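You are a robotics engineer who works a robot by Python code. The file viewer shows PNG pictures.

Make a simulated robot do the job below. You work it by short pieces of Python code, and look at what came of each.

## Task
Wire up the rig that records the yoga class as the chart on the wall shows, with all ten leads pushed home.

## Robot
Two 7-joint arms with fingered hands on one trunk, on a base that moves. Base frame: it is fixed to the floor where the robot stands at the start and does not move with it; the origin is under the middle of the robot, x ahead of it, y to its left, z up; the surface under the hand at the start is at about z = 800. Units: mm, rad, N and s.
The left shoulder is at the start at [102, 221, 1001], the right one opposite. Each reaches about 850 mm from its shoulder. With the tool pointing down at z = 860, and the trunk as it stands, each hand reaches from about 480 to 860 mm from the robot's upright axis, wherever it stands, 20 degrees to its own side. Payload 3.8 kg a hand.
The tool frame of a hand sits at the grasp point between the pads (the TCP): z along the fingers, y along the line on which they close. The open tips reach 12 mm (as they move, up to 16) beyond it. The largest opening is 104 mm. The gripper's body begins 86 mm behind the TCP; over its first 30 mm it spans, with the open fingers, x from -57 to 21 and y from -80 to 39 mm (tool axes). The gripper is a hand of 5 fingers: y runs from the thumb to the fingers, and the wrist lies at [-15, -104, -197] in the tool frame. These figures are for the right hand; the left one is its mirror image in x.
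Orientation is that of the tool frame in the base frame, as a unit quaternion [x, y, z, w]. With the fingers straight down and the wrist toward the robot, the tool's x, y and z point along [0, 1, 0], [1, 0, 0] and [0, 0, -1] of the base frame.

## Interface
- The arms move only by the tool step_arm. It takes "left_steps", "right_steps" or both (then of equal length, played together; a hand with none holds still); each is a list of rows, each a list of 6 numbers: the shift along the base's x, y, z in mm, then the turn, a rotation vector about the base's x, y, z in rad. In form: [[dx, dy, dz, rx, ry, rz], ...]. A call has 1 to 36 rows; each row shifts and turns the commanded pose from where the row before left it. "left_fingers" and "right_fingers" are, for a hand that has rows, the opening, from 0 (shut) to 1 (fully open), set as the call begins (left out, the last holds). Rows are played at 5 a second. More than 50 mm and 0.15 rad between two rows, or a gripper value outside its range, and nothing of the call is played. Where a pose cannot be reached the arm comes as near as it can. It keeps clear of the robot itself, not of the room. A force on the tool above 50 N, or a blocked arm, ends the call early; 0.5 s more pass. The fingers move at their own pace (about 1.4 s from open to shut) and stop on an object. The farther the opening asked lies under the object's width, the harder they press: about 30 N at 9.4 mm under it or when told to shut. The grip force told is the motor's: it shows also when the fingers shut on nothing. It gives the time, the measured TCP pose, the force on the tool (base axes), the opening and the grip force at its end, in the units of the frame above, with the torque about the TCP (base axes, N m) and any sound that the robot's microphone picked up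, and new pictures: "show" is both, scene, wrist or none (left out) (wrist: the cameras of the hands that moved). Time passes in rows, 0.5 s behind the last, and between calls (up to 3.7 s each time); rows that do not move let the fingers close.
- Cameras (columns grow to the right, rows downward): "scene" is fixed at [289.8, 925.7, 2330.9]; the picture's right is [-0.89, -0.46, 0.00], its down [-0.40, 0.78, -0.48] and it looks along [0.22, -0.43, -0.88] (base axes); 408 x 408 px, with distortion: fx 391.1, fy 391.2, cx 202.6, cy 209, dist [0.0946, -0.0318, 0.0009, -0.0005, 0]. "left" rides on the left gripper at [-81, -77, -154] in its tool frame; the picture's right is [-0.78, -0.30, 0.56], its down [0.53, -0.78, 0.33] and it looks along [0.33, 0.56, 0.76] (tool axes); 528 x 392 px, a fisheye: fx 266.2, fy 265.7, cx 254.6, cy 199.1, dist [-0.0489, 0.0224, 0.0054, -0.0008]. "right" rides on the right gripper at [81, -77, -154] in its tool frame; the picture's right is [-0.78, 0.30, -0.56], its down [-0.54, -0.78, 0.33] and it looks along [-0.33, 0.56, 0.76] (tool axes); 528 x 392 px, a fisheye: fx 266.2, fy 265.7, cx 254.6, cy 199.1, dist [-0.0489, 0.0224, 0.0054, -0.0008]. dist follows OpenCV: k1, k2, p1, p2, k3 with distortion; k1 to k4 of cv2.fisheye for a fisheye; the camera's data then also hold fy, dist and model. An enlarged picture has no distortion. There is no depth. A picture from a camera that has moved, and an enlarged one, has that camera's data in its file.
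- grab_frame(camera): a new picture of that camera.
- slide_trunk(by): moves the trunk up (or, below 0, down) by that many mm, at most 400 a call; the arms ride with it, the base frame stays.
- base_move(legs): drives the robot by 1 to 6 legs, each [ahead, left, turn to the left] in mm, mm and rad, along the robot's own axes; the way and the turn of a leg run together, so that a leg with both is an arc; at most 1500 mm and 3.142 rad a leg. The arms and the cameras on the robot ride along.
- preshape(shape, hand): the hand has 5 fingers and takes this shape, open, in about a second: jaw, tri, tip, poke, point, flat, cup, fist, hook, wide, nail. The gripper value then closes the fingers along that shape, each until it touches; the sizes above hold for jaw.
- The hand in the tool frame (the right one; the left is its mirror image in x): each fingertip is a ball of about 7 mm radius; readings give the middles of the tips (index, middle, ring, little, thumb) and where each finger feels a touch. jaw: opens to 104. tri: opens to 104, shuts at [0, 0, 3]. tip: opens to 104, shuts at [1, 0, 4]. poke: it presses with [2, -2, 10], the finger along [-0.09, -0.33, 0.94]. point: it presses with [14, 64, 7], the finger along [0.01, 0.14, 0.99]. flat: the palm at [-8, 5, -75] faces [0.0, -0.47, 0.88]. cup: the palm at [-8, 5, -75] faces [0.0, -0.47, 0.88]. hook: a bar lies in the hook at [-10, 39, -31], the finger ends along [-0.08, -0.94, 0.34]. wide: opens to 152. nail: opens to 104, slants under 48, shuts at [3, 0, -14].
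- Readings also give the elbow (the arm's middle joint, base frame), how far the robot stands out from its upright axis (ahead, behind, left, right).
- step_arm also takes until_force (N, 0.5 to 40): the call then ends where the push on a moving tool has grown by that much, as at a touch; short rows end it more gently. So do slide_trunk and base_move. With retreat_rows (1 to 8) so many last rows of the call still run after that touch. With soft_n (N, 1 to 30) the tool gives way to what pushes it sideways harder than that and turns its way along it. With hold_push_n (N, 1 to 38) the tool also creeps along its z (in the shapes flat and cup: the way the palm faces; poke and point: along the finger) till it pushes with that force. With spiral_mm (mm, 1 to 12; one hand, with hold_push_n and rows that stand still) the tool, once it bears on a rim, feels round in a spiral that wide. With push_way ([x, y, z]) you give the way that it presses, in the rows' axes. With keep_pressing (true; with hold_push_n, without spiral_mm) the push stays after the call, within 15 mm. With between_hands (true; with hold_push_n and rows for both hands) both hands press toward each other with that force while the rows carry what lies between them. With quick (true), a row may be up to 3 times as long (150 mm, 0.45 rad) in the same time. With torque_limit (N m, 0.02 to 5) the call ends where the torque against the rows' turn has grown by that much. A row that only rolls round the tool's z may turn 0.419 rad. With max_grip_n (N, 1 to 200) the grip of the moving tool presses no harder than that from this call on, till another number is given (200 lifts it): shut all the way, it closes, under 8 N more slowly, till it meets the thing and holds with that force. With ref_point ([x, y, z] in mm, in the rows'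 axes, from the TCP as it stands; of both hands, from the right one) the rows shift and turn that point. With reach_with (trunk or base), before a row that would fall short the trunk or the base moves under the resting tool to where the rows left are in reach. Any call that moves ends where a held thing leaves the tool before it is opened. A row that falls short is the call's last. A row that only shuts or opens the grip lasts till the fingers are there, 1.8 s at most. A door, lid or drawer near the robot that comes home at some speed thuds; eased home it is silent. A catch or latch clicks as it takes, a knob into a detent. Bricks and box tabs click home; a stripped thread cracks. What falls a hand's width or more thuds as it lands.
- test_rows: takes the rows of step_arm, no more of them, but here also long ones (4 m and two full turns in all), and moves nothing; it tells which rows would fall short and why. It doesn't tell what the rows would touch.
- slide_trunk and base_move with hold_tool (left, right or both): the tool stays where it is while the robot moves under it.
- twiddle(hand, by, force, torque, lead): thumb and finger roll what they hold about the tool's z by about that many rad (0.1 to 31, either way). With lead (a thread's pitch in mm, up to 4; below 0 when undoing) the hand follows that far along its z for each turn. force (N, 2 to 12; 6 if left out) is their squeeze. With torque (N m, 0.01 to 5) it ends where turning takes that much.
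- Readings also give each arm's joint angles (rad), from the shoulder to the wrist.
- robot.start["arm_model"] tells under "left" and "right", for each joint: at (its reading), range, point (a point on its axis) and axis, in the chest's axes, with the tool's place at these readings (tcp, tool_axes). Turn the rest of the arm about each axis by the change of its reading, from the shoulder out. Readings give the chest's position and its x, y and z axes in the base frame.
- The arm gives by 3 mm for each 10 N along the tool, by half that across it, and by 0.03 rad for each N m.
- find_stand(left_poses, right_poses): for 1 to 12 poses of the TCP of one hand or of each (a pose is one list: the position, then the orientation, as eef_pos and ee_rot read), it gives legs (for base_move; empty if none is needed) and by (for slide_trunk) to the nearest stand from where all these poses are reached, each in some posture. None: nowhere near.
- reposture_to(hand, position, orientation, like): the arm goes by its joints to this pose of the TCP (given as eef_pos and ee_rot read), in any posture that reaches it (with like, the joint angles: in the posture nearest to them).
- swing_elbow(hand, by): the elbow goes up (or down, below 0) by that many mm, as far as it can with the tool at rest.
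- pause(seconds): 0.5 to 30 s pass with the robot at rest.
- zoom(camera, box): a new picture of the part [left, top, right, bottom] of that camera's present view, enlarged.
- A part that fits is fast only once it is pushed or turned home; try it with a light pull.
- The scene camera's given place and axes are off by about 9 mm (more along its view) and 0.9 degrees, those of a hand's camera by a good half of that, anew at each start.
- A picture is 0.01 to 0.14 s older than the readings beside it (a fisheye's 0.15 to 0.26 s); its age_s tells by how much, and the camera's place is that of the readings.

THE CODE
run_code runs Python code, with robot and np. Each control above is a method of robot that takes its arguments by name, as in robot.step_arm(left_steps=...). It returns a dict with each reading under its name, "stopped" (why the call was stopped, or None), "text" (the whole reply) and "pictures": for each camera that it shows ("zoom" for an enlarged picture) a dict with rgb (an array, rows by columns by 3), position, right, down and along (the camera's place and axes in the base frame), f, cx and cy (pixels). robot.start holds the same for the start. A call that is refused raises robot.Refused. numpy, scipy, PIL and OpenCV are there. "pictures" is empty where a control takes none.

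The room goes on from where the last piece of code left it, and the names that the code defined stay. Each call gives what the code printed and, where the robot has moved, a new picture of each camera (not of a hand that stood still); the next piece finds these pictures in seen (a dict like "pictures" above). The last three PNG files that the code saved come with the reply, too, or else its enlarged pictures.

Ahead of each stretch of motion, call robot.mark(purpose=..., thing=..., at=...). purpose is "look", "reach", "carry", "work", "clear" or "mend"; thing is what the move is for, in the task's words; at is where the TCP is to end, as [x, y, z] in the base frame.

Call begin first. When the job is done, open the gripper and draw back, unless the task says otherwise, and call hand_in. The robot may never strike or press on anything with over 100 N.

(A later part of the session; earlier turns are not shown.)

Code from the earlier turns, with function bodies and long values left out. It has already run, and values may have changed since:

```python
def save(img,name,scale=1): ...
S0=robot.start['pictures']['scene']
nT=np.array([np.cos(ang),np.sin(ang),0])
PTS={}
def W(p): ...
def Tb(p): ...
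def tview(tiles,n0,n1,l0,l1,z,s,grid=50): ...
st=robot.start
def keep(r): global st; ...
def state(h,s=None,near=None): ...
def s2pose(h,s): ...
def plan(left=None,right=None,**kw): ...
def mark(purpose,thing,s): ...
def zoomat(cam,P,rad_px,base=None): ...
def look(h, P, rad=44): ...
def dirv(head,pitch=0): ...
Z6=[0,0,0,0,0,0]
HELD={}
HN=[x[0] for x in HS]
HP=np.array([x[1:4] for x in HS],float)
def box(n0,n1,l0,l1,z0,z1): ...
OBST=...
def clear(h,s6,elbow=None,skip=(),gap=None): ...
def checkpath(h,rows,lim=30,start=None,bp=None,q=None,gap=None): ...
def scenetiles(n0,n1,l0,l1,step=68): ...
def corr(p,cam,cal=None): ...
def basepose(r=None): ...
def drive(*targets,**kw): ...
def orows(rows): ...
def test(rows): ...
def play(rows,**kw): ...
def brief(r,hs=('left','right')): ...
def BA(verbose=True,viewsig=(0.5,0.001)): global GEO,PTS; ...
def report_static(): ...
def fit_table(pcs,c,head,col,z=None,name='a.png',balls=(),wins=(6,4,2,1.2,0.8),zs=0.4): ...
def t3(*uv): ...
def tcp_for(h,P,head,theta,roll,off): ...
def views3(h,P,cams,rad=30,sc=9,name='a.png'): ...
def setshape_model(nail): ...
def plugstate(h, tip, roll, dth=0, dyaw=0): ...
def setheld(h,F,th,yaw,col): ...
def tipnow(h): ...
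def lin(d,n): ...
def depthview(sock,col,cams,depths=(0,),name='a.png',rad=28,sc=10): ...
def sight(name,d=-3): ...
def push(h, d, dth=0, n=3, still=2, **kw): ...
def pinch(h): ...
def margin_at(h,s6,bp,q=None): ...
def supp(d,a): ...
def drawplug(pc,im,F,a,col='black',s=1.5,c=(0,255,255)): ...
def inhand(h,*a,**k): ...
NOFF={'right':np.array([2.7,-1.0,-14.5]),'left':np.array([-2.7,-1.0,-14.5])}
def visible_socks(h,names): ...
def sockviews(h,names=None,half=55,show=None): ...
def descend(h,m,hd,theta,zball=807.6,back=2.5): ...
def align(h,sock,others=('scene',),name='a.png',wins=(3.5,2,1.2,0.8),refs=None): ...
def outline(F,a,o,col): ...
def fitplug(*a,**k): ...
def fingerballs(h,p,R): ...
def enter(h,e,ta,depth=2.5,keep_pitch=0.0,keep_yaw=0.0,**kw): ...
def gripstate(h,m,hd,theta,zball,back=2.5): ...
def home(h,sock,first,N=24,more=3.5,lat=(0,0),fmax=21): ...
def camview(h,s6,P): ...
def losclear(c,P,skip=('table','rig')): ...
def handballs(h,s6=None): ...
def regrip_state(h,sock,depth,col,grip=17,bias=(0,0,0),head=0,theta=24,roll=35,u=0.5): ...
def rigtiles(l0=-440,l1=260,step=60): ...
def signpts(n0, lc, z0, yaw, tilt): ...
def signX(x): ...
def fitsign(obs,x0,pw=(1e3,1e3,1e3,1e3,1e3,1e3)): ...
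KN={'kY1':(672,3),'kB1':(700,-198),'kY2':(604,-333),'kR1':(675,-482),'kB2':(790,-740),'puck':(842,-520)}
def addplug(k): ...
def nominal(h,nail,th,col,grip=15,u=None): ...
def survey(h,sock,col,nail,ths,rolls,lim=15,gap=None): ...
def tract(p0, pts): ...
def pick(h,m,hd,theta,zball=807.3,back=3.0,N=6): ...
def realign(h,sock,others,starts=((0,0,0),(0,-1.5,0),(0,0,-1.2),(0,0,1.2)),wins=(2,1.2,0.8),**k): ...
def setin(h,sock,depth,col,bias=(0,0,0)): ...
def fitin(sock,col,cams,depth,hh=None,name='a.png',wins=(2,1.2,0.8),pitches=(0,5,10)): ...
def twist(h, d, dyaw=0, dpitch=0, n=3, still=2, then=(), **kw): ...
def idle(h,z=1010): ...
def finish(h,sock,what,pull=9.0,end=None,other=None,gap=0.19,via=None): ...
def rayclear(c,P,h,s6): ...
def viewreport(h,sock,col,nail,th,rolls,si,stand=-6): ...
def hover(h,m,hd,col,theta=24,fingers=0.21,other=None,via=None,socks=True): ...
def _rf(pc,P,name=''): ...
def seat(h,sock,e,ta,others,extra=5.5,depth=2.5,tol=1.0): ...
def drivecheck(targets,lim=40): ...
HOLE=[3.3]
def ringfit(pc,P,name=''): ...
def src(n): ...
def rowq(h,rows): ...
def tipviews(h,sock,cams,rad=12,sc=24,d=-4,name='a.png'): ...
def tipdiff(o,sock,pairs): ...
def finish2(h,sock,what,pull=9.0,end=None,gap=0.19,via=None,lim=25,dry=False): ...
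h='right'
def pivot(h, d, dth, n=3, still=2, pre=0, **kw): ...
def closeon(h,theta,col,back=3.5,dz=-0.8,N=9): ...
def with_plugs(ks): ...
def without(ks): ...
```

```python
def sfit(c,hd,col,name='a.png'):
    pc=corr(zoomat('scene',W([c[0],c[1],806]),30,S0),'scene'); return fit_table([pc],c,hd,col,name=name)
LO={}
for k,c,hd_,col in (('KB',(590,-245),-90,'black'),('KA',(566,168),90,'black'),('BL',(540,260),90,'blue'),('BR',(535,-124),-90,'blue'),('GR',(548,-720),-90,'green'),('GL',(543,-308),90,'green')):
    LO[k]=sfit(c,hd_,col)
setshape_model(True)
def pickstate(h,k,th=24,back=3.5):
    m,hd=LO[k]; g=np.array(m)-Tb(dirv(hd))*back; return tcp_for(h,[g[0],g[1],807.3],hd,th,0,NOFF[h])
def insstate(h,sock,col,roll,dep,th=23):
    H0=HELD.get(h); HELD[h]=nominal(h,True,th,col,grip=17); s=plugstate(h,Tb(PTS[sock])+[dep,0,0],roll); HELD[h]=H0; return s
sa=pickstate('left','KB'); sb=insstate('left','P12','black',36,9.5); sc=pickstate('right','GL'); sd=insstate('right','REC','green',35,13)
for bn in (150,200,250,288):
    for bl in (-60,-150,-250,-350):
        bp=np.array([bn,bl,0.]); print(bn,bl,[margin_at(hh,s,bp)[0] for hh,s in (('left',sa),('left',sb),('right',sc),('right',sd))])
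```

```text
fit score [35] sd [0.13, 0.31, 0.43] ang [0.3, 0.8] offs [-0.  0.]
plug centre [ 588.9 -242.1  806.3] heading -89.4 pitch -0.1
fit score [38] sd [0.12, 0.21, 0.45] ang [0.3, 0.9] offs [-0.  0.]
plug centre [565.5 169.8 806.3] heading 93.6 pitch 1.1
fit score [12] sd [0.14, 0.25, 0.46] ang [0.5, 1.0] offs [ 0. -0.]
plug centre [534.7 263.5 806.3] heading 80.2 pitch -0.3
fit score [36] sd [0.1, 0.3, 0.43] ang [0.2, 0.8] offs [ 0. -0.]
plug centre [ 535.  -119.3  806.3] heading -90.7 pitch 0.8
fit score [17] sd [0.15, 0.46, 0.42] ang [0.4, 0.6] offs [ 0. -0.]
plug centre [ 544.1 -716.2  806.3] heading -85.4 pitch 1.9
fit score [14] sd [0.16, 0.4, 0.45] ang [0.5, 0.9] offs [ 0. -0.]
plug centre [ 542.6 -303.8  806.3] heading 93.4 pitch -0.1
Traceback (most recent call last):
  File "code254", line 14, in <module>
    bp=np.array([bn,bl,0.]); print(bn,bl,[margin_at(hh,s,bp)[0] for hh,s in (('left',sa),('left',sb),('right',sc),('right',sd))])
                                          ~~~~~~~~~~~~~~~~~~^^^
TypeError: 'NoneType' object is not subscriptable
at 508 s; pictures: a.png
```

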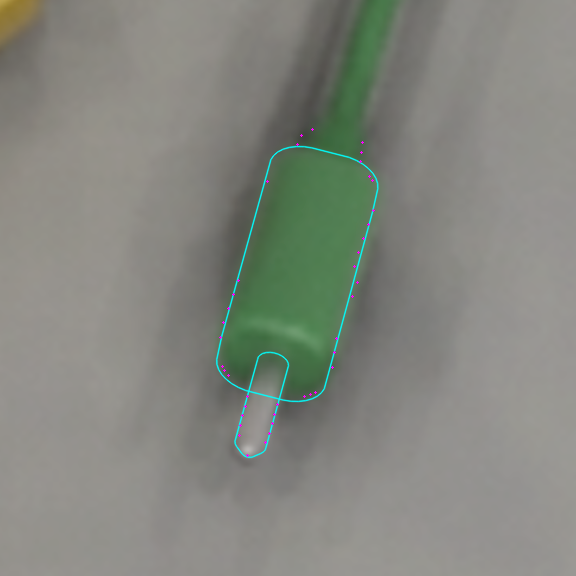

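```python
def mg(h,s,bp):
    r=margin_at(h,s,np.array([bp[0],bp[1],0.])); return None if r is None else r[0]
for bn in (150,200,250,288):
    for bl in (-60,-150,-250,-350,-450):
        print(bn,bl,[mg(hh,s,(bn,bl)) for hh,s in (('left',sa),('left',sb),('right',sc),('right',sd))])
for bl in (-60,-150,-250,-350):
    print(bl,[[mg('left',np.array([n_,l_,z_,hd_,th_,0.]),(288,bl)) for (n_,l_,z_,hd_,th_) in ((640,-330,990,-80,20),(780,-260,1070,-70,10),(880,-140,1110,-60,10),(880,-140,1110,-45,0))]])
```

```text
150 -60 [0.56, None, 0.18, None]
150 -150 [0.49, None, 0.09, None]
150 -250 [0.3, None, 0.11, None]
150 -350 [0.22, None, 0.25, None]
150 -450 [0.25, None, 0.49, None]
200 -60 [0.55, None, 0.05, None]
200 -150 [0.36, None, -0.05, None]
200 -250 [0.15, None, -0.03, None]
200 -350 [0.06, None, 0.13, None]
200 -450 [0.09, None, 0.38, None]
250 -60 [0.5, None, -0.06, 0.49]
250 -150 [0.24, None, -0.18, None]
250 -250 [0.02, 0.17, -0.15, None]
250 -350 [-0.08, 0.64, 0.02, None]
250 -450 [-0.04, 0.72, 0.29, None]
288 -60 [0.44, None, -0.13, 0.49]
288 -150 [0.17, None, -0.26, 0.39]
288 -250 [-0.06, 0.51, -0.23, None]
288 -350 [-0.18, 0.59, -0.04, None]
288 -450 [-0.13, 0.71, 0.24, None]
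-60 [[0.1, 0.18, 0.4, 0.08]]
-150 [[0.39, 0.5, 0.52, 0.36]]
-250 [[0.19, 0.51, 0.54, 0.39]]
-350 [[-0.07, 0.45, 0.56, 0.42]]
at 508 s; pictures: none, as the robot has not moved
```

```python
OBST.pop('pC9',None)
x=finish2('right','C9','black plug in camera 9 V',pull=7.5,gap=0.19,end=[775,-385,1010,78,24,0],lim=25)
print(x is None)
views3('right',PTS['C9']-10*nT,('scene','right','left'),name='b.png')
tiles=scenetiles(490,1030,-800,350)
im=tview(tiles,490,1030,-800,350,803,1.3)
save(im,'a.png')
```

```text
t=509.5 stopped=None base=[288.4 -59.9  -0.5]
 right [ 991.5 -297.4  891.7   -0.8   22.9   32. ] F=[ 2.5 -0.1 -0.7] gap=5.6 grip=24.0 q=[1.51, 0.63, -1.22, 1.18, 1.04, -1.46, 2.3]
 right_touch: [[4.6, 5.2, -11.3], None, None, None, [3.7, -8.2, -12.9]]
right rows 15 joint margin 0.38 {'rig': (12.4, 'iDIP', 1), 'speaker': (12.4, 'iDIP', 1), 'cam': (18.7, 'tIP', 1)}
test [15] ['every row is in reach']
t=513.8 stopped=None base=[288.3 -59.9  -0.5]
 right [ 773.9 -384.7 1007.8   78.    24.2   -0.2] F=[0.2 0.4 0.2] gap=20.6 grip=0.0 q=[1.46, 1.68, -1.09, 2.13, 1.55, -0.97, 0.85]
True
at 514 s; pictures: scene, right, b.png, a.png
```

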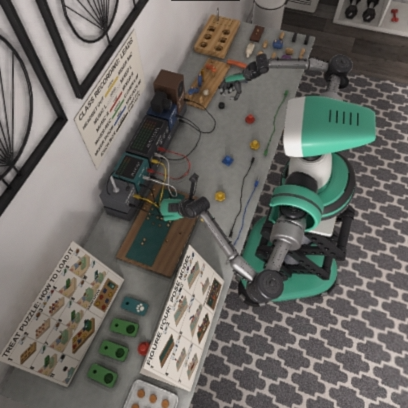

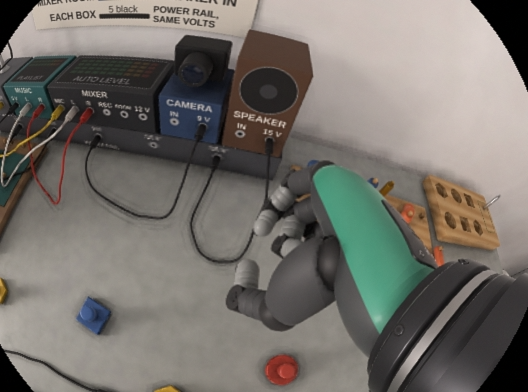

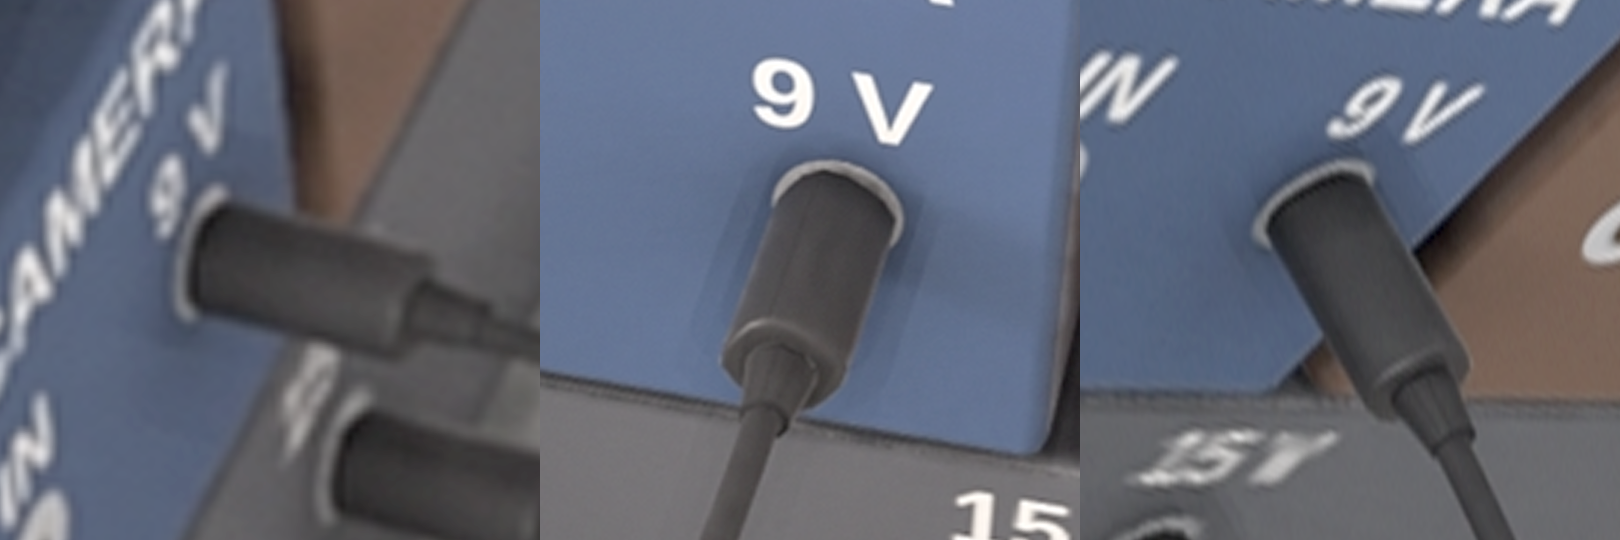

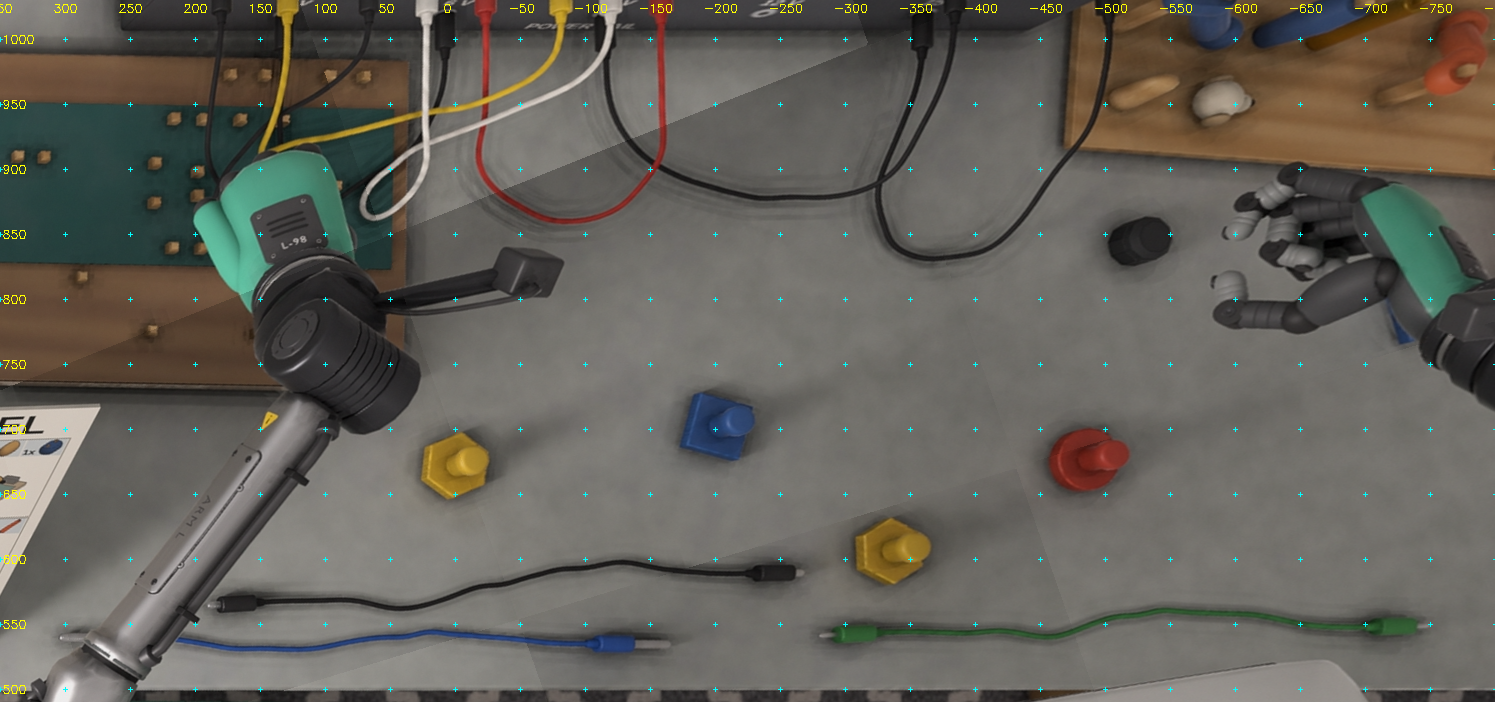

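```python
h='left'; mk,hdk=LO['KB']
mark('reach','black 12 V lead, first plug',sa)
r=keep(robot.preshape(shape='nail',hand='left')); brief(r,['left'])
setshape_model(True)
s=gripstate(h,mk,hdk,24,838)
via=[[715,20,1030,-80,24,0],[625,-190,925,-88,24,0]]
rows=plan(left=via+[s]); checkpath(h,rows['left_steps'],gap=25,lim=45); rowq(h,rows['left_steps']); print(test(rows))
print({k:v for k,v in clear(h,sa,gap=22).items() if v[0]<40})
```

```text
t=514.7 stopped=None base=[288.3 -59.9  -0.5]
 left [ 780.6  250.5 1060.2  -73.    24.1   -0.1] F=[-0.1 -0.8  0.7] gap=103.2 grip=0.0 q=[1.65, 1.6, -1.1, 2.13, 1.5, -1.18, 1.03]
left rows 18 joint margin 0.05 {'table': (31.1, 'tip', 18), 'sign': (23.2, 'elbow', 10)}
1 [ 778.  238. 1060.  -73.   24.   -0.] e 0.0 m 0.36 [1.62, 1.58, -1.04, 2.16, 1.49, -1.2, 1.06] [ 383.  456. 1124.]
2 [ 769.  202. 1059.  -74.   24.   -0.] e 0.0 m 0.28 [1.59, 1.53, -1.0, 2.23, 1.45, -1.23, 1.17] [ 398.  454. 1121.]
3 [ 759.  165. 1055.  -75.   24.   -0.] e 0.0 m 0.22 [1.56, 1.46, -0.96, 2.3, 1.4, -1.28, 1.27] [ 417.  451. 1118.]
4 [ 749.  129. 1051.  -77.   24.   -0.] e 0.0 m 0.16 [1.54, 1.37, -0.94, 2.35, 1.34, -1.33, 1.38] [ 441.  444. 1112.]
5 [ 739.   93. 1045.  -78.   24.   -0.] e 0.0 m 0.11 [1.54, 1.27, -0.95, 2.4, 1.28, -1.4, 1.48] [ 469.  434. 1105.]
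6 [ 728.   58. 1038.  -79.   24.   -0.] e 0.0 m 0.08 [1.55, 1.15, -0.98, 2.43, 1.21, -1.46, 1.57] [ 499.  420. 1100.]
7 [ 716.   23. 1031.  -80.   24.   -0.] e 0.0 m 0.06 [1.58, 1.03, -1.03, 2.45, 1.15, -1.51, 1.67] [ 528.  400. 1097.]
8 [ 704.  -12. 1022.  -81.   24.   -0.] e 0.0 m 0.05 [1.61, 0.91, -1.11, 2.46, 1.1, -1.56, 1.76] [ 556.  378. 1097.]
9 [ 691.  -46. 1011.  -82.   24.   -0.] e 0.0 m 0.05 [1.65, 0.8, -1.19, 2.46, 1.04, -1.58, 1.86] [ 581.  352. 1099.]
10 [677. -78. 998. -84.  24.  -0.] e 0.0 m 0.07 [1.68, 0.68, -1.28, 2.45, 0.98, -1.6, 1.94] [ 602.  323. 1103.]
11 [ 664. -110.  982.  -85.   24.   -0.] e 0.0 m 0.09 [1.7, 0.56, -1.37, 2.42, 0.93, -1.61, 2.03] [ 619.  292. 1104.]
12 [ 650. -141.  965.  -86.   24.   -0.] e 0.0 m 0.13 [1.7, 0.44, -1.44, 2.38, 0.87, -1.61, 2.1] [ 633.  260. 1102.]
13 [ 636. -169.  944.  -87.   24.   -0.] e 0.0 m 0.17 [1.69, 0.33, -1.51, 2.34, 0.8, -1.62, 2.16] [ 641.  228. 1095.]
14 [ 622. -195.  920.  -88.   24.   -0.] e 0.0 m 0.22 [1.65, 0.23, -1.57, 2.29, 0.72, -1.63, 2.2] [ 645.  198. 1080.]
15 [ 610. -215.  891.  -89.   24.   -0.] e 0.0 m 0.28 [1.57, 0.15, -1.63, 2.24, 0.62, -1.64, 2.22] [ 644.  175. 1057.]
16 [ 600. -230.  858.  -89.   24.   -0.] e 0.0 m 0.34 [1.47, 0.09, -1.69, 2.18, 0.5, -1.64, 2.22] [ 636.  159. 1026.]
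17 [ 592. -240.  832.  -89.   24.   -0.] e 0.0 m 0.36 [1.36, 0.06, -1.72, 2.13, 0.4, -1.64, 2.18] [625. 151. 996.]
18 [ 590. -243.  824.  -89.   24.   -0.] e 0.0 m 0.35 [1.28, 0.06, -1.7, 2.11, 0.33, -1.65, 2.13] [615. 151. 975.]
test [18] ['every row is in reach']
True
{'table': (0.4, 'tip')}
at 515 s; pictures: scene, left
```

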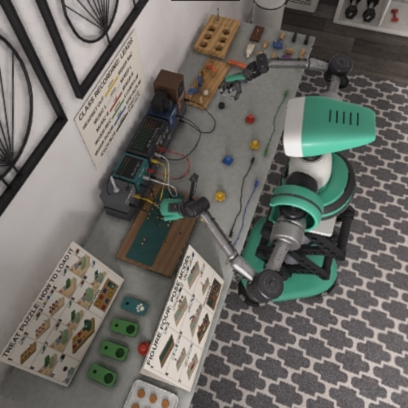

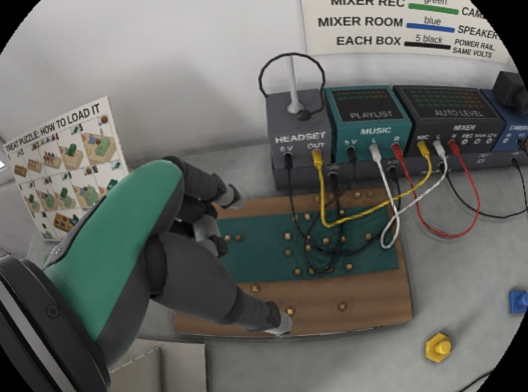

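```python
via=[[765,15,1045,-80,24,0],[665,-195,940,-88,24,0],s+[12,2,40,0,0,0]]
m2,hd2=hover(h,mk,hdk,'black',via=via,socks=False)
print(Tb(np.array(st['left_elbow'])))
```

```text
left rows 18 joint margin 0.24 {}
test [18] ['every row is in reach']
t=518.5 stopped=None base=[288.3 -59.9  -0.5]
 left [ 587.7 -242.   823.7  -89.4   23.7   -0.1] F=[0.1 0.1 0.4] gap=22.4 grip=0.0 q=[1.47, 0.03, -1.81, 2.11, 0.45, -1.58, 2.3]
fit score [32] sd [0.17, 0.1, 0.39] ang [0.2, 0.0] offs [0. 0.]
plug centre [ 585.5 -242.4  806.2] heading -88.9 pitch -0.3
[ 632.   140.1 1023.2]
at 519 s; pictures: scene, left, a.png
```

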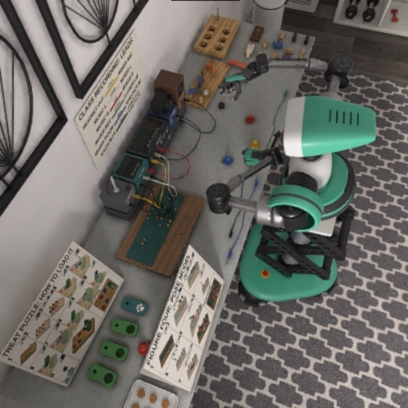

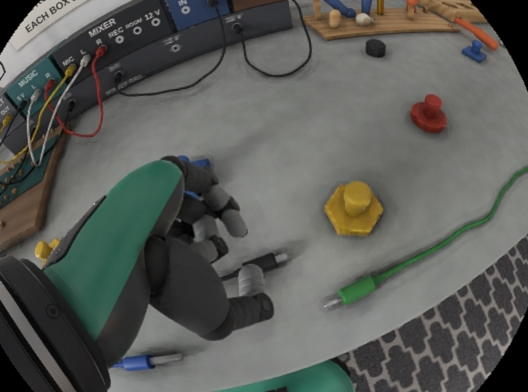

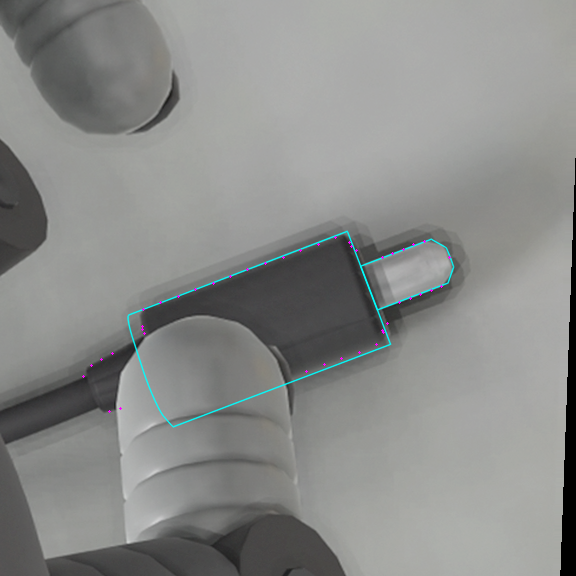

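```python
pk=corr(look('left',W([575,-322,808]),85),'left')
im1=tview([pk],520,640,-380,-270,812,5,grid=10); im2=tview([pk],520,640,-380,-270,806.3,5,grid=10)
save(np.hstack([im1,im2]),'b.png')
ok=pick(h,m2,hd2,24,zball=807.6,N=9,back=3.0); print(ok)
if ok: _=inhand(h,'black',('scene',))
```

```text
t=520.2 stopped=None base=[288.3 -59.9  -0.5]
 left [ 586.6 -242.7  794.4  -88.8   24.2   -0. ] F=[-0.4 -0.2  2.6] gap=22.6 grip=0.0 q=[1.43, 0.02, -1.88, 2.07, 0.38, -1.54, 2.34]
 left_touch: [[3.6, 21.5, -7.5], None, None, None, [2.0, -20.8, -7.3]]
pinch [ 585.7 -238.7  809. ] want [ 585.5 -242.4  806.2]
t=521.3 stopped=None base=[288.3 -59.9  -0.5]
 left [ 586.9 -242.7  793.9  -88.8   24.1   -0.1] F=[ 0.1 -0.1  2.9] gap=9.7 grip=6.7 q=[1.43, 0.02, -1.88, 2.07, 0.38, -1.54, 2.34]
 left_touch: [[-2.4, 8.5, -12.1], None, None, None, [-2.5, -8.4, -15.3]]
tips [-3.6, 9.8, -14.2] [-3.0, -15.3, -16.4] pinch [ 584.1 -239.5  809.2]
True
fit score [40, 40, 40, 40] sd [0.23, 0.13, 0.53] ang [0.7, 1.5] offs [-0.   0.   0.3 -1.1]
t 521.3 front in tool [-18.2  -3.5  -8.2] theta 24.9 yaw -2.6 grip from front 16.5 axis off pinch [0.1 0.  0.2] tip [ 584.9 -264.4  807.1] axis [-0.026, -1.0, -0.013]
at 521 s; pictures: scene, left, b.png, a.png
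```

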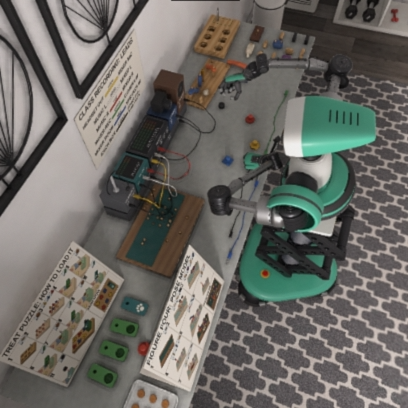

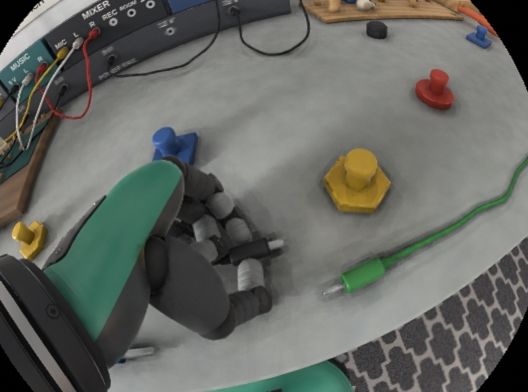

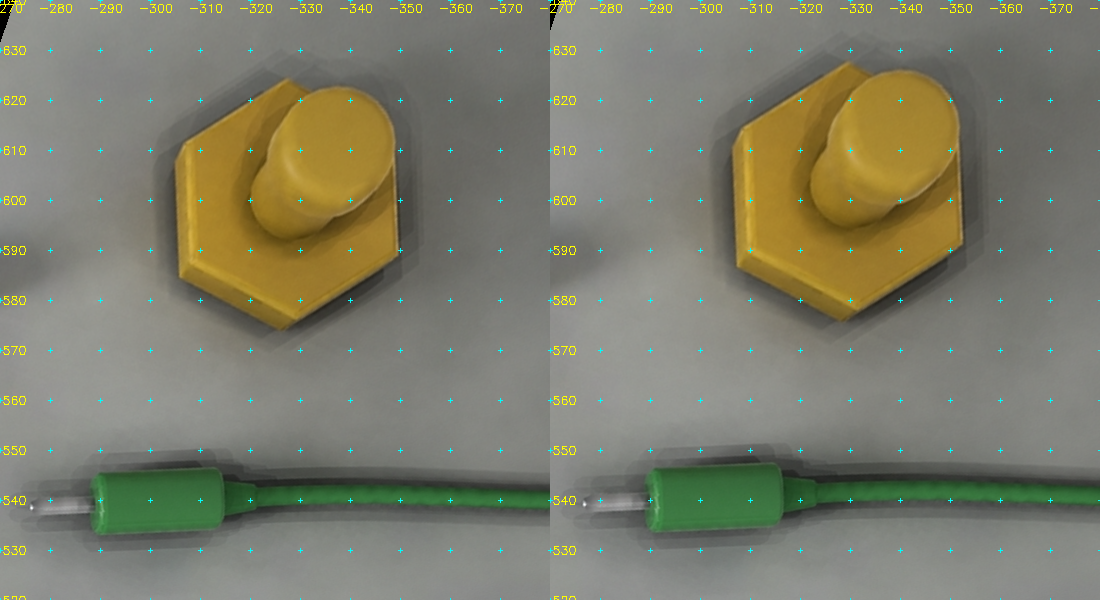

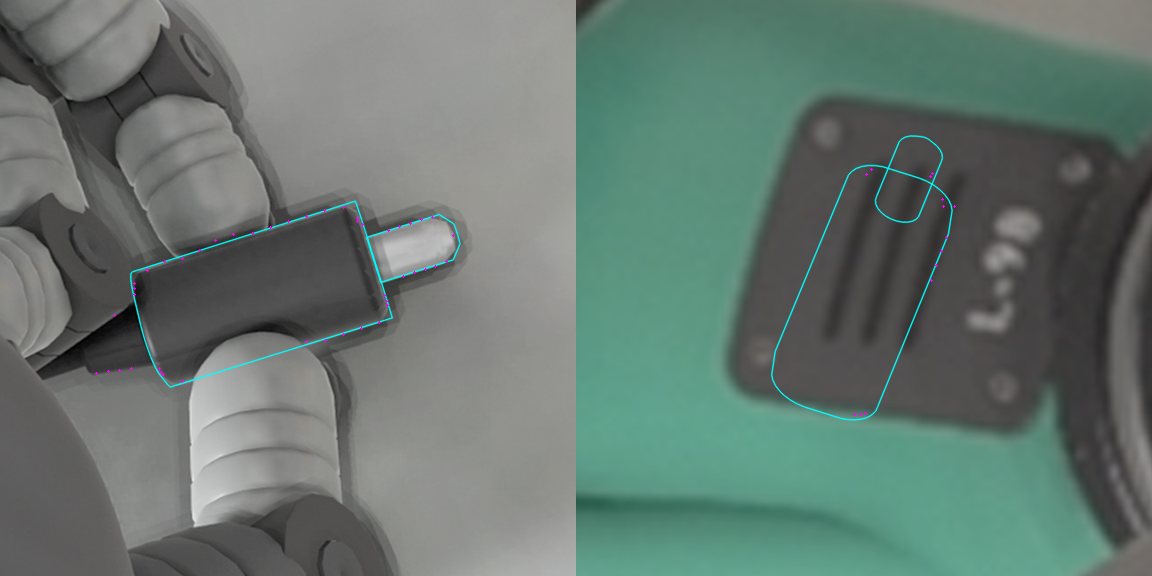

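```python
print(KN)
S=Tb(PTS['P12'])
for pts in ([(586,-242,806,-89),(620,-225,900,-88),(680,-170,990,-88),(680,-420,990,-88),(780,-270,1070,-75),(880,-130,1110,-60),(900,-190,1000,-25),(940,-214,880,0),(990,-214,835,0)],
            [(586,-242,806,-89),(620,-225,900,-88),(670,-160,970,-88),(670,-400,970,-88),(780,-250,1060,-75),(890,-130,1105,-60),(900,-190,1000,-25),(940,-214,880,0),(990,-214,835,0)],
            [(586,-242,806,-89),(620,-225,900,-88),(670,-160,970,-88),(670,-400,970,-88),(790,-220,1060,-75),(900,-110,1110,-60),(900,-190,1000,-25),(940,-214,880,0),(990,-214,835,0)]):
    tr=tract((565.5,170),pts); print(tr[::max(1,len(tr)//8)].round().tolist(), {k:round(float(np.linalg.norm(tr-np.array(c),axis=1).min())) for k,c in KN.items() if k in('kY1','kB1')})
print(mg('left',np.array([670,-160,957,-88,22,0.]),(288,-60)),[mg('left',np.array(x,float),(288,-300)) for x in ([790,-220,1047,-75,15,0],[900,-110,1097,-60,10,0],[900,-190,990,-25,18,15])],mg('left',sb,(288,-300)))
```

```text
{'kY1': (672, 3), 'kB1': (702, -199), 'kY2': (604, -333), 'kR1': (675, -482), 'kB2': (790, -740), 'puck': (842, -520)}
loose end -> [657. -66.] heading 152 slack 36 {'kY1': 58}
[[566.0, 170.0], [575.0, 137.0], [587.0, 103.0], [597.0, 67.0], [606.0, 31.0], [614.0, -5.0], [622.0, -42.0], [632.0, -63.0], [650.0, -66.0]] {'kY1': 58, 'kB1': 140}
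loose end -> [662. -46.] heading 148 slack 30 {'kY1': 50}
[[566.0, 170.0], [574.0, 138.0], [584.0, 104.0], [593.0, 69.0], [601.0, 34.0], [608.0, -1.0], [613.0, -31.0], [625.0, -36.0], [642.0, -42.0], [662.0, -46.0]] {'kY1': 50, 'kB1': 158}
loose end -> [677. -44.] heading 147 slack 42 {'kY1': 47}
[[566.0, 170.0], [576.0, 132.0], [587.0, 92.0], [597.0, 52.0], [606.0, 11.0], [613.0, -31.0], [629.0, -36.0], [653.0, -41.0]] {'kY1': 47, 'kB1': 157}
0.25 [0.4, 0.6, 0.56] 0.54
at 521 s; pictures: none, as the robot has not moved
```

```python
s0=state(h,near=-90); setshape_model(True)
e1=np.array([665,-205,965,-88,22,0.])
rows=plan(left=[s0+[0,0,28,0,0,0],[615,-230,890,-88,23,0],e1],v=36)
checkpath(h,rows['left_steps'],lim=30)
if test(rows):
    mark('carry','black 12 V lead to the power rail',sb+[-20,0,0,0,0,0])
    r=play(rows)
    if r['left_finger_gap']>5 and drivecheck([(288,-305)])>30:
        r=drive((288,-305))
tiles=scenetiles(490,1030,-600,250)
im=tview(tiles,490,1030,-600,250,803,1.6)
save(im,'a.png')
```

```text
left rows 8 joint margin 0.23 {'table': (11.7, 'ttip', 1)}
test [8] ['every row is in reach']
t=523.4 stopped=None base=[288.3 -59.9  -0.5]
 left [ 664.  -205.3  963.5  -88.1   22.1    0.4] F=[-0.2  0.5 -0.5] gap=8.5 grip=4.0 q=[1.66, 0.21, -1.43, 2.15, 0.82, -1.64, 2.02]
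 left_touch: [[-3.2, 5.4, -12.0], None, None, None, [-2.9, -8.0, -14.4]]
drive clearances {}
t=526.0 stopped=None base=[ 292.4 -304.2    0.2]
 left [ 665.4 -450.1  962.   -87.8   22.1    0.4] F=[ 1.  -0.9  0.2] gap=8.5 grip=4.0 q=[1.66, 0.21, -1.43, 2.15, 0.82, -1.64, 2.02]
 right [ 777.  -631.3 1007.7   78.1   24.1   -0.3] F=[-0.9  0.2  0.4] gap=20.6 grip=0.1 q=[1.46, 1.68, -1.08, 2.13, 1.55, -0.97, 0.85]
 left_touch: [[-2.7, 5.0, -13.3], None, None, None, [-3.2, -7.6, -14.2]]
at 527 s; pictures: scene, right, left, a.png
```

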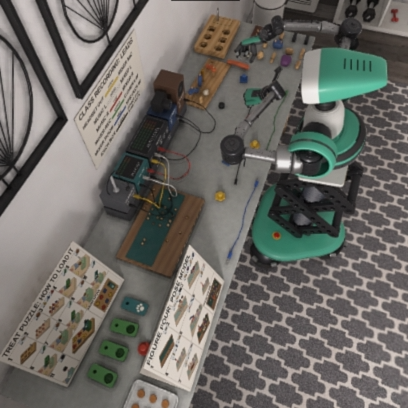

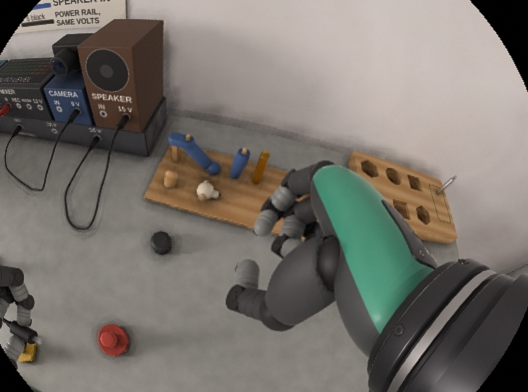

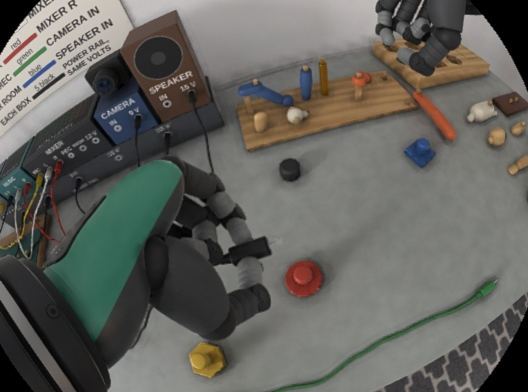

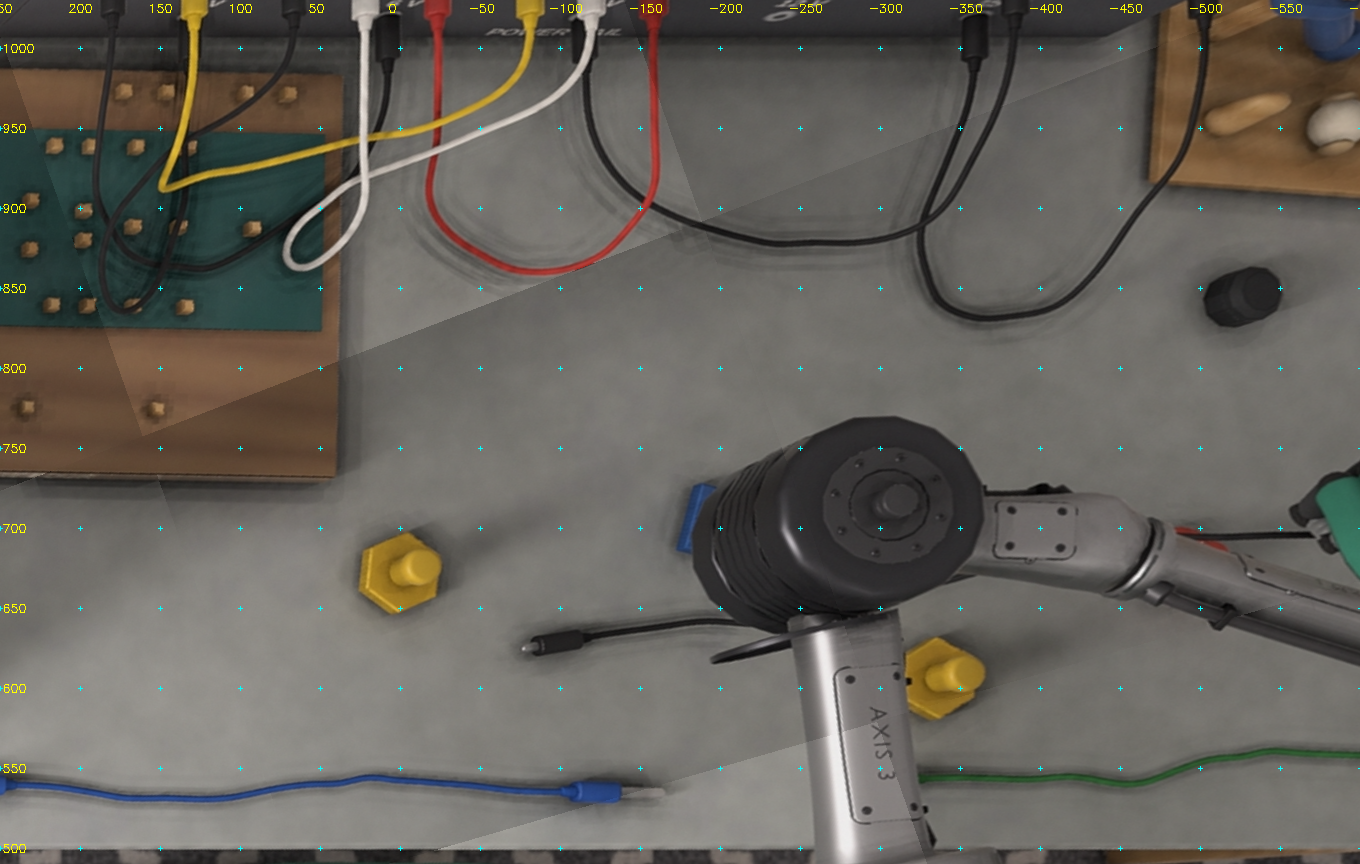

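```python
S=Tb(PTS['P12']); setshape_model(True)
s1=plugstate(h,S+[-11,0,0],36); print(s1)
wps=[[700,-340,1060,-84,16,0],[795,-190,1100,-74,12,0],[905,-115,1108,-58,10,3],[905,-165,1010,-30,17,18],[925,-212,895,-4,23,32],[945,-219,845,s1[3],s1[4],36],s1]
tr=tract((628,-97),[(665,-450,975,-88)]+[(w[0],w[1],w[2]+14,w[3]) for w in wps])
rows=plan(left=wps,v=36); rows['left_steps']+=[Z6]*2
checkpath(h,rows['left_steps'],lim=40); print(test(rows))
viewreport(h,'P12','black',True,24,[32,36,40],state('right'))
```

```text
[ 975.3 -220.   821.3    3.3   23.    36. ]
loose end -> [702. -94.] heading 149 slack 97 {}
left rows 28 joint margin 0.24 {'table': (12.0, 'mPIP', 26), 'rig': (28.2, 'tIP', 26), 'cam': (34.2, 'tIP', 26)}
test [28] ['every row is in reach']
True
idle cam [ 703. -604. 1181.] D 600 uv [ 52. 134.] own-hand gap 85 angle -48 los 30 | scene angle 36
 roll 32 own angle 7 ahead -15 scene tip/base [10.7, 2.2] idle tip/base [-4.2, -8.0] {}
 roll 36 own angle 11 ahead -15 scene tip/base [12.1, 4.1] idle tip/base [-3.9, -7.3] {}
 roll 40 own angle 15 ahead -15 scene tip/base [13.4, 5.1] idle tip/base [-2.7, -5.3] {}
at 527 s; pictures: scene
```

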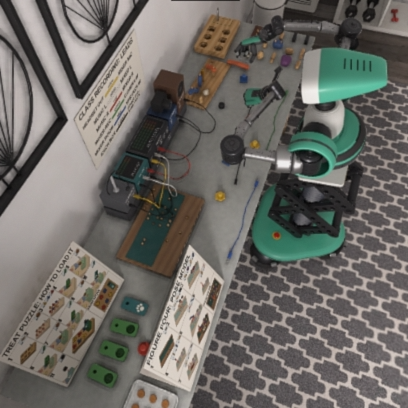

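```python
HOLE[0]=2.7
mark('carry','black 12 V lead to the power rail',s1)
r=play(rows)
e,ta=align(h,'P12',('scene','right'))
pc=corr(zoomat('scene',W([700,-94,806]),34,S0),'scene'); save(tview([pc],610,790,-230,30,803,3),'b.png')
```

```text
t=532.6 stopped=None base=[ 292.3 -303.9    0.2]
 left [ 975.5 -219.5  827.2    3.2   23.    35.8] F=[ 0.2  0.4 -0.2] gap=6.3 grip=4.2 q=[1.39, 0.37, -1.22, 1.18, 0.91, -1.44, 2.62]
 left_touch: [[-2.1, 4.6, -12.8], None, None, None, [-3.6, -8.5, -13.9]]
fit score [67, 67, 66, 66] sd [0.11, 0.13, 0.29] ang [0.2, 0.7] offs [-0.   0.  -0.   0.   0.1 -0.1]
rings [('left', 0.83, [-0.2, 0.4, -0.1]), ('scene', 0.92, [-1.8, -0.5, -0.4]), ('right', 0.92, [0.5, 0.6, 1.1])]
tip - socket [-10.7   1.8   4.2] yaw 3.9 pitch 6.6 | theta in hand 17.3 grip from front 15.6 off pinch [0.7 0.1 2.2] | by readings [-10.7   1.2   5.3]
at 533 s; pictures: scene, left, a.png, b.png
```

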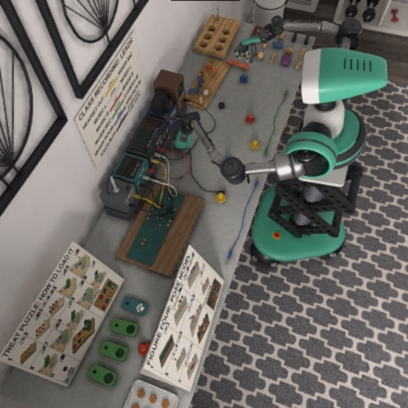

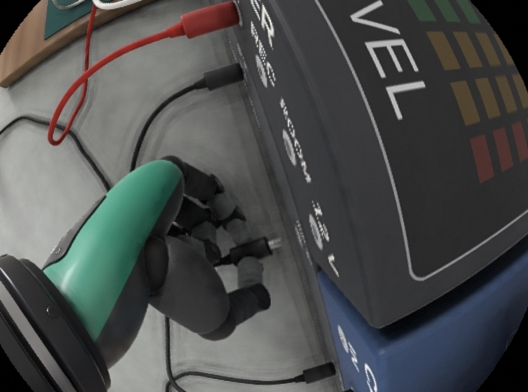

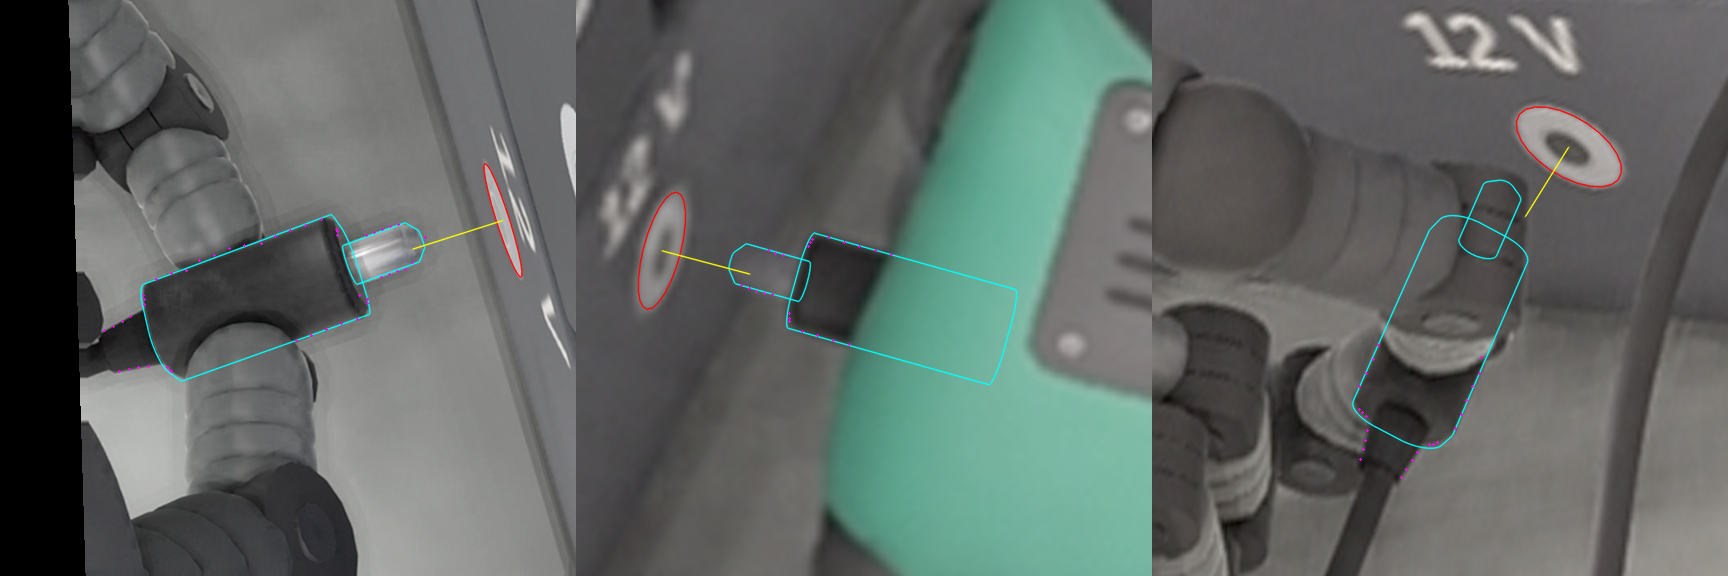

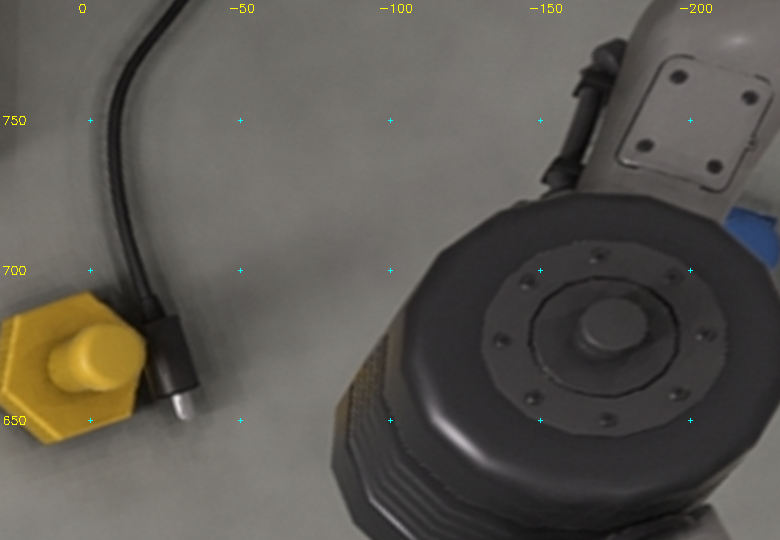

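```python
KN['kY1']=(667,7); OBST['kY1']=box(643,691,-17,31,790,812); OBST['kY1h']=box(655,679,-5,19,790,848)
for ro in (36,40):
  for dep in (-3,9.5):
    s2=plugstate(h,S+[dep,0,0],ro,dth=1.5); p_,R_=s2pose(h,s2); print(ro,dep,s2.round(1),{k:v for k,v in clear(h,s2).items() if v[0]<30},'cam',Tb(p_+R_@(HP[HN.index('cam')]*[-1,1,1])).round(),mg(h,s2,basepose()))
```

```text
36 -3 [ 981.7 -219.6  824.1    4.1   16.4   36. ] {'table': (15.0, 'iDIP'), 'rig': (19.4, 'tIP'), 'cam': (25.4, 'tIP')} cam [1014. -178. 1014.] 0.52
36 9.5 [ 994.2 -219.6  824.1    4.1   16.4   36. ] {'table': (15.0, 'iDIP'), 'rig': (6.9, 'tIP'), 'cam': (12.9, 'tIP')} cam [1027. -178. 1014.] 0.57
40 -3 [ 981.7 -220.4  824.6    4.3   16.    40. ] {'table': (13.1, 'iDIP'), 'rig': (19.4, 'tIP'), 'cam': (25.4, 'tIP')} cam [1014. -165. 1012.] 0.53
40 9.5 [ 994.2 -220.4  824.6    4.3   16.    40. ] {'table': (13.1, 'iDIP'), 'rig': (6.9, 'tIP'), 'cam': (12.9, 'tIP')} cam [1027. -165. 1012.] 0.58
at 533 s; pictures: none, as the robot has not moved
```

```python
mark('work','black plug into the rail 12 V',s1+[19,0,-3,0,0,0])
r=enter(h,e*[1,0.9,0.9],ta,-4.0,keep_pitch=2.5,keep_yaw=1.2)
e,ta=realign(h,'P12',('scene','right'))
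```

```text
t=533.9 stopped=None base=[ 292.3 -303.9    0.2]
 left [ 979.7 -220.1  823.9    3.5   18.3   35.6] F=[ 0.2  0.3 -0. ] gap=6.3 grip=3.8 q=[1.41, 0.31, -1.21, 1.05, 0.96, -1.46, 2.5]
 left_touch: [[-3.5, 4.9, -13.1], None, None, None, [-2.6, -8.2, -14.6]]
fit score [62, 62, 61, 61] sd [0.18, 0.25, 0.34] ang [0.2, 0.7] offs [ 0.3  0.3 -0.   0.  -0.   0. ]
rings [('left', 0.61, [-0.2, 0.4, -0.1]), ('scene', 0.94, [-1.8, -0.5, -0.4]), ('right', 0.71, [0.6, 0.5, 1.1])]
tip - socket [-4.6 -0.1  0.2] yaw 1.4 pitch 2.7 | theta in hand 17.3 grip from front 15.4 off pinch [0.6 0.3 2. ] | by readings [-5.6  0.1  0.5]
at 534 s; pictures: scene, left, a.png
```

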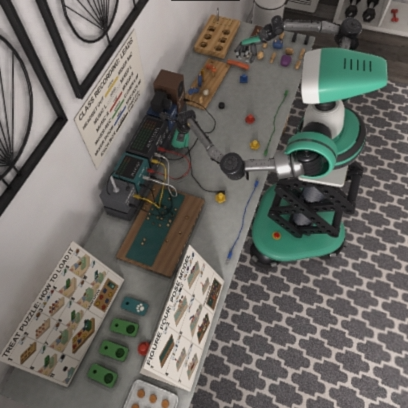

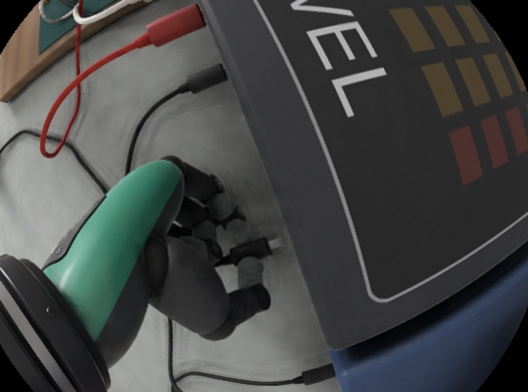

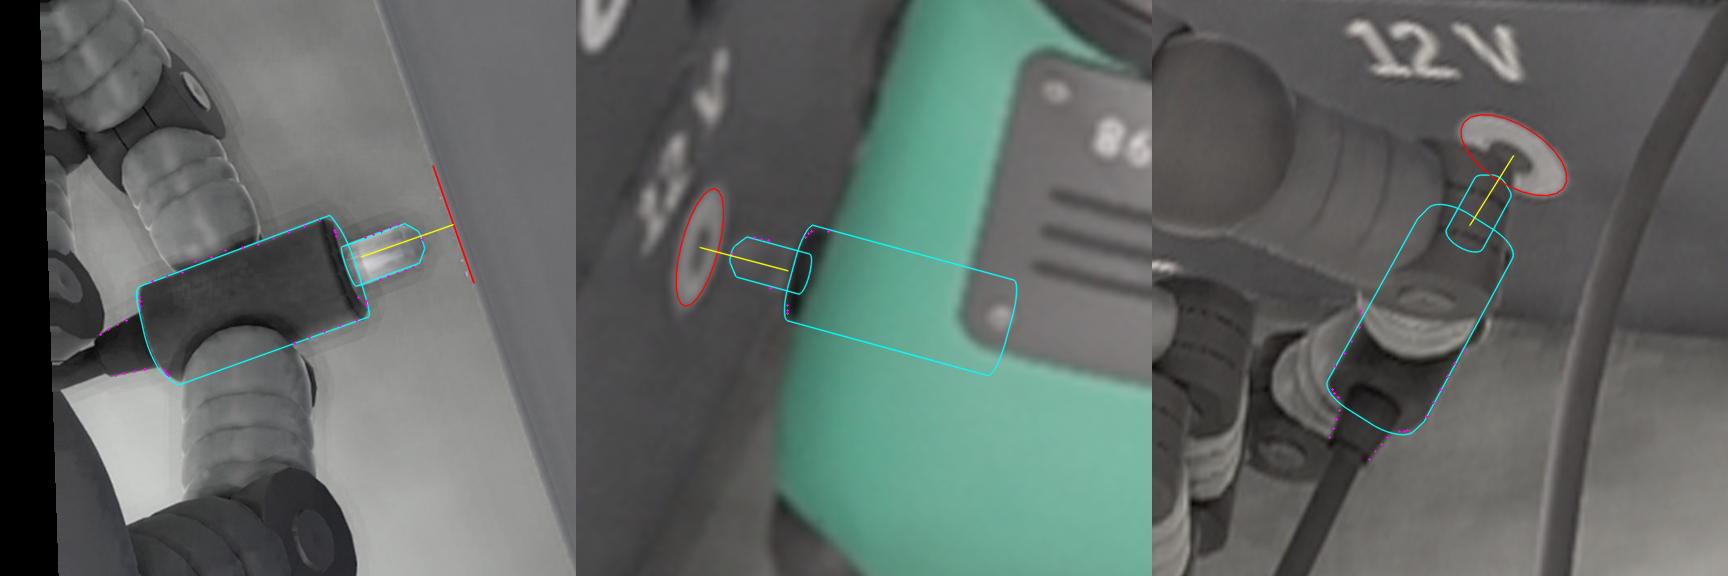

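```python
r=play({'left_steps':lin([7.2,0.1,-0.1],3)+[Z6]*2})
o=tipviews(h,'P12',('left','scene','right'),rad=16,sc=18,d=-7,name='b.png')
e,ta=realign(h,'P12',('scene','right'))
```

```text
t=535.4 stopped=None base=[ 292.3 -303.9    0.2]
 left [ 985.7 -218.8  824.8    3.5   18.3   35.6] F=[-2.7  0.1 -0.1] gap=6.5 grip=9.4 q=[1.42, 0.29, -1.2, 1.0, 0.96, -1.45, 2.47]
 left_touch: [[-3.0, 4.9, -12.2], None, None, None, [-3.2, -8.1, -13.5]]
fit score [40, 40, 40, 40] sd [0.21, 0.26, 0.33] ang [0.4, 0.7] offs [ 0.3  0.   0.1  0.  -0.  -0.1]
rings [('left', 0.61, [-0.2, 0.4, -0.1]), ('scene', 0.82, [-1.8, -0.5, -0.4]), ('right', 0.61, [0.6, 0.5, 1.1])]
tip - socket [ 1.4 -0.1  0.6] yaw 0.4 pitch 1.1 | theta in hand 19.3 grip from front 15.1 off pinch [ 0.4 -0.1  1.2] | by readings [-0.3  1.   1.6]
at 535 s; pictures: scene, left, b.png, a.png
```

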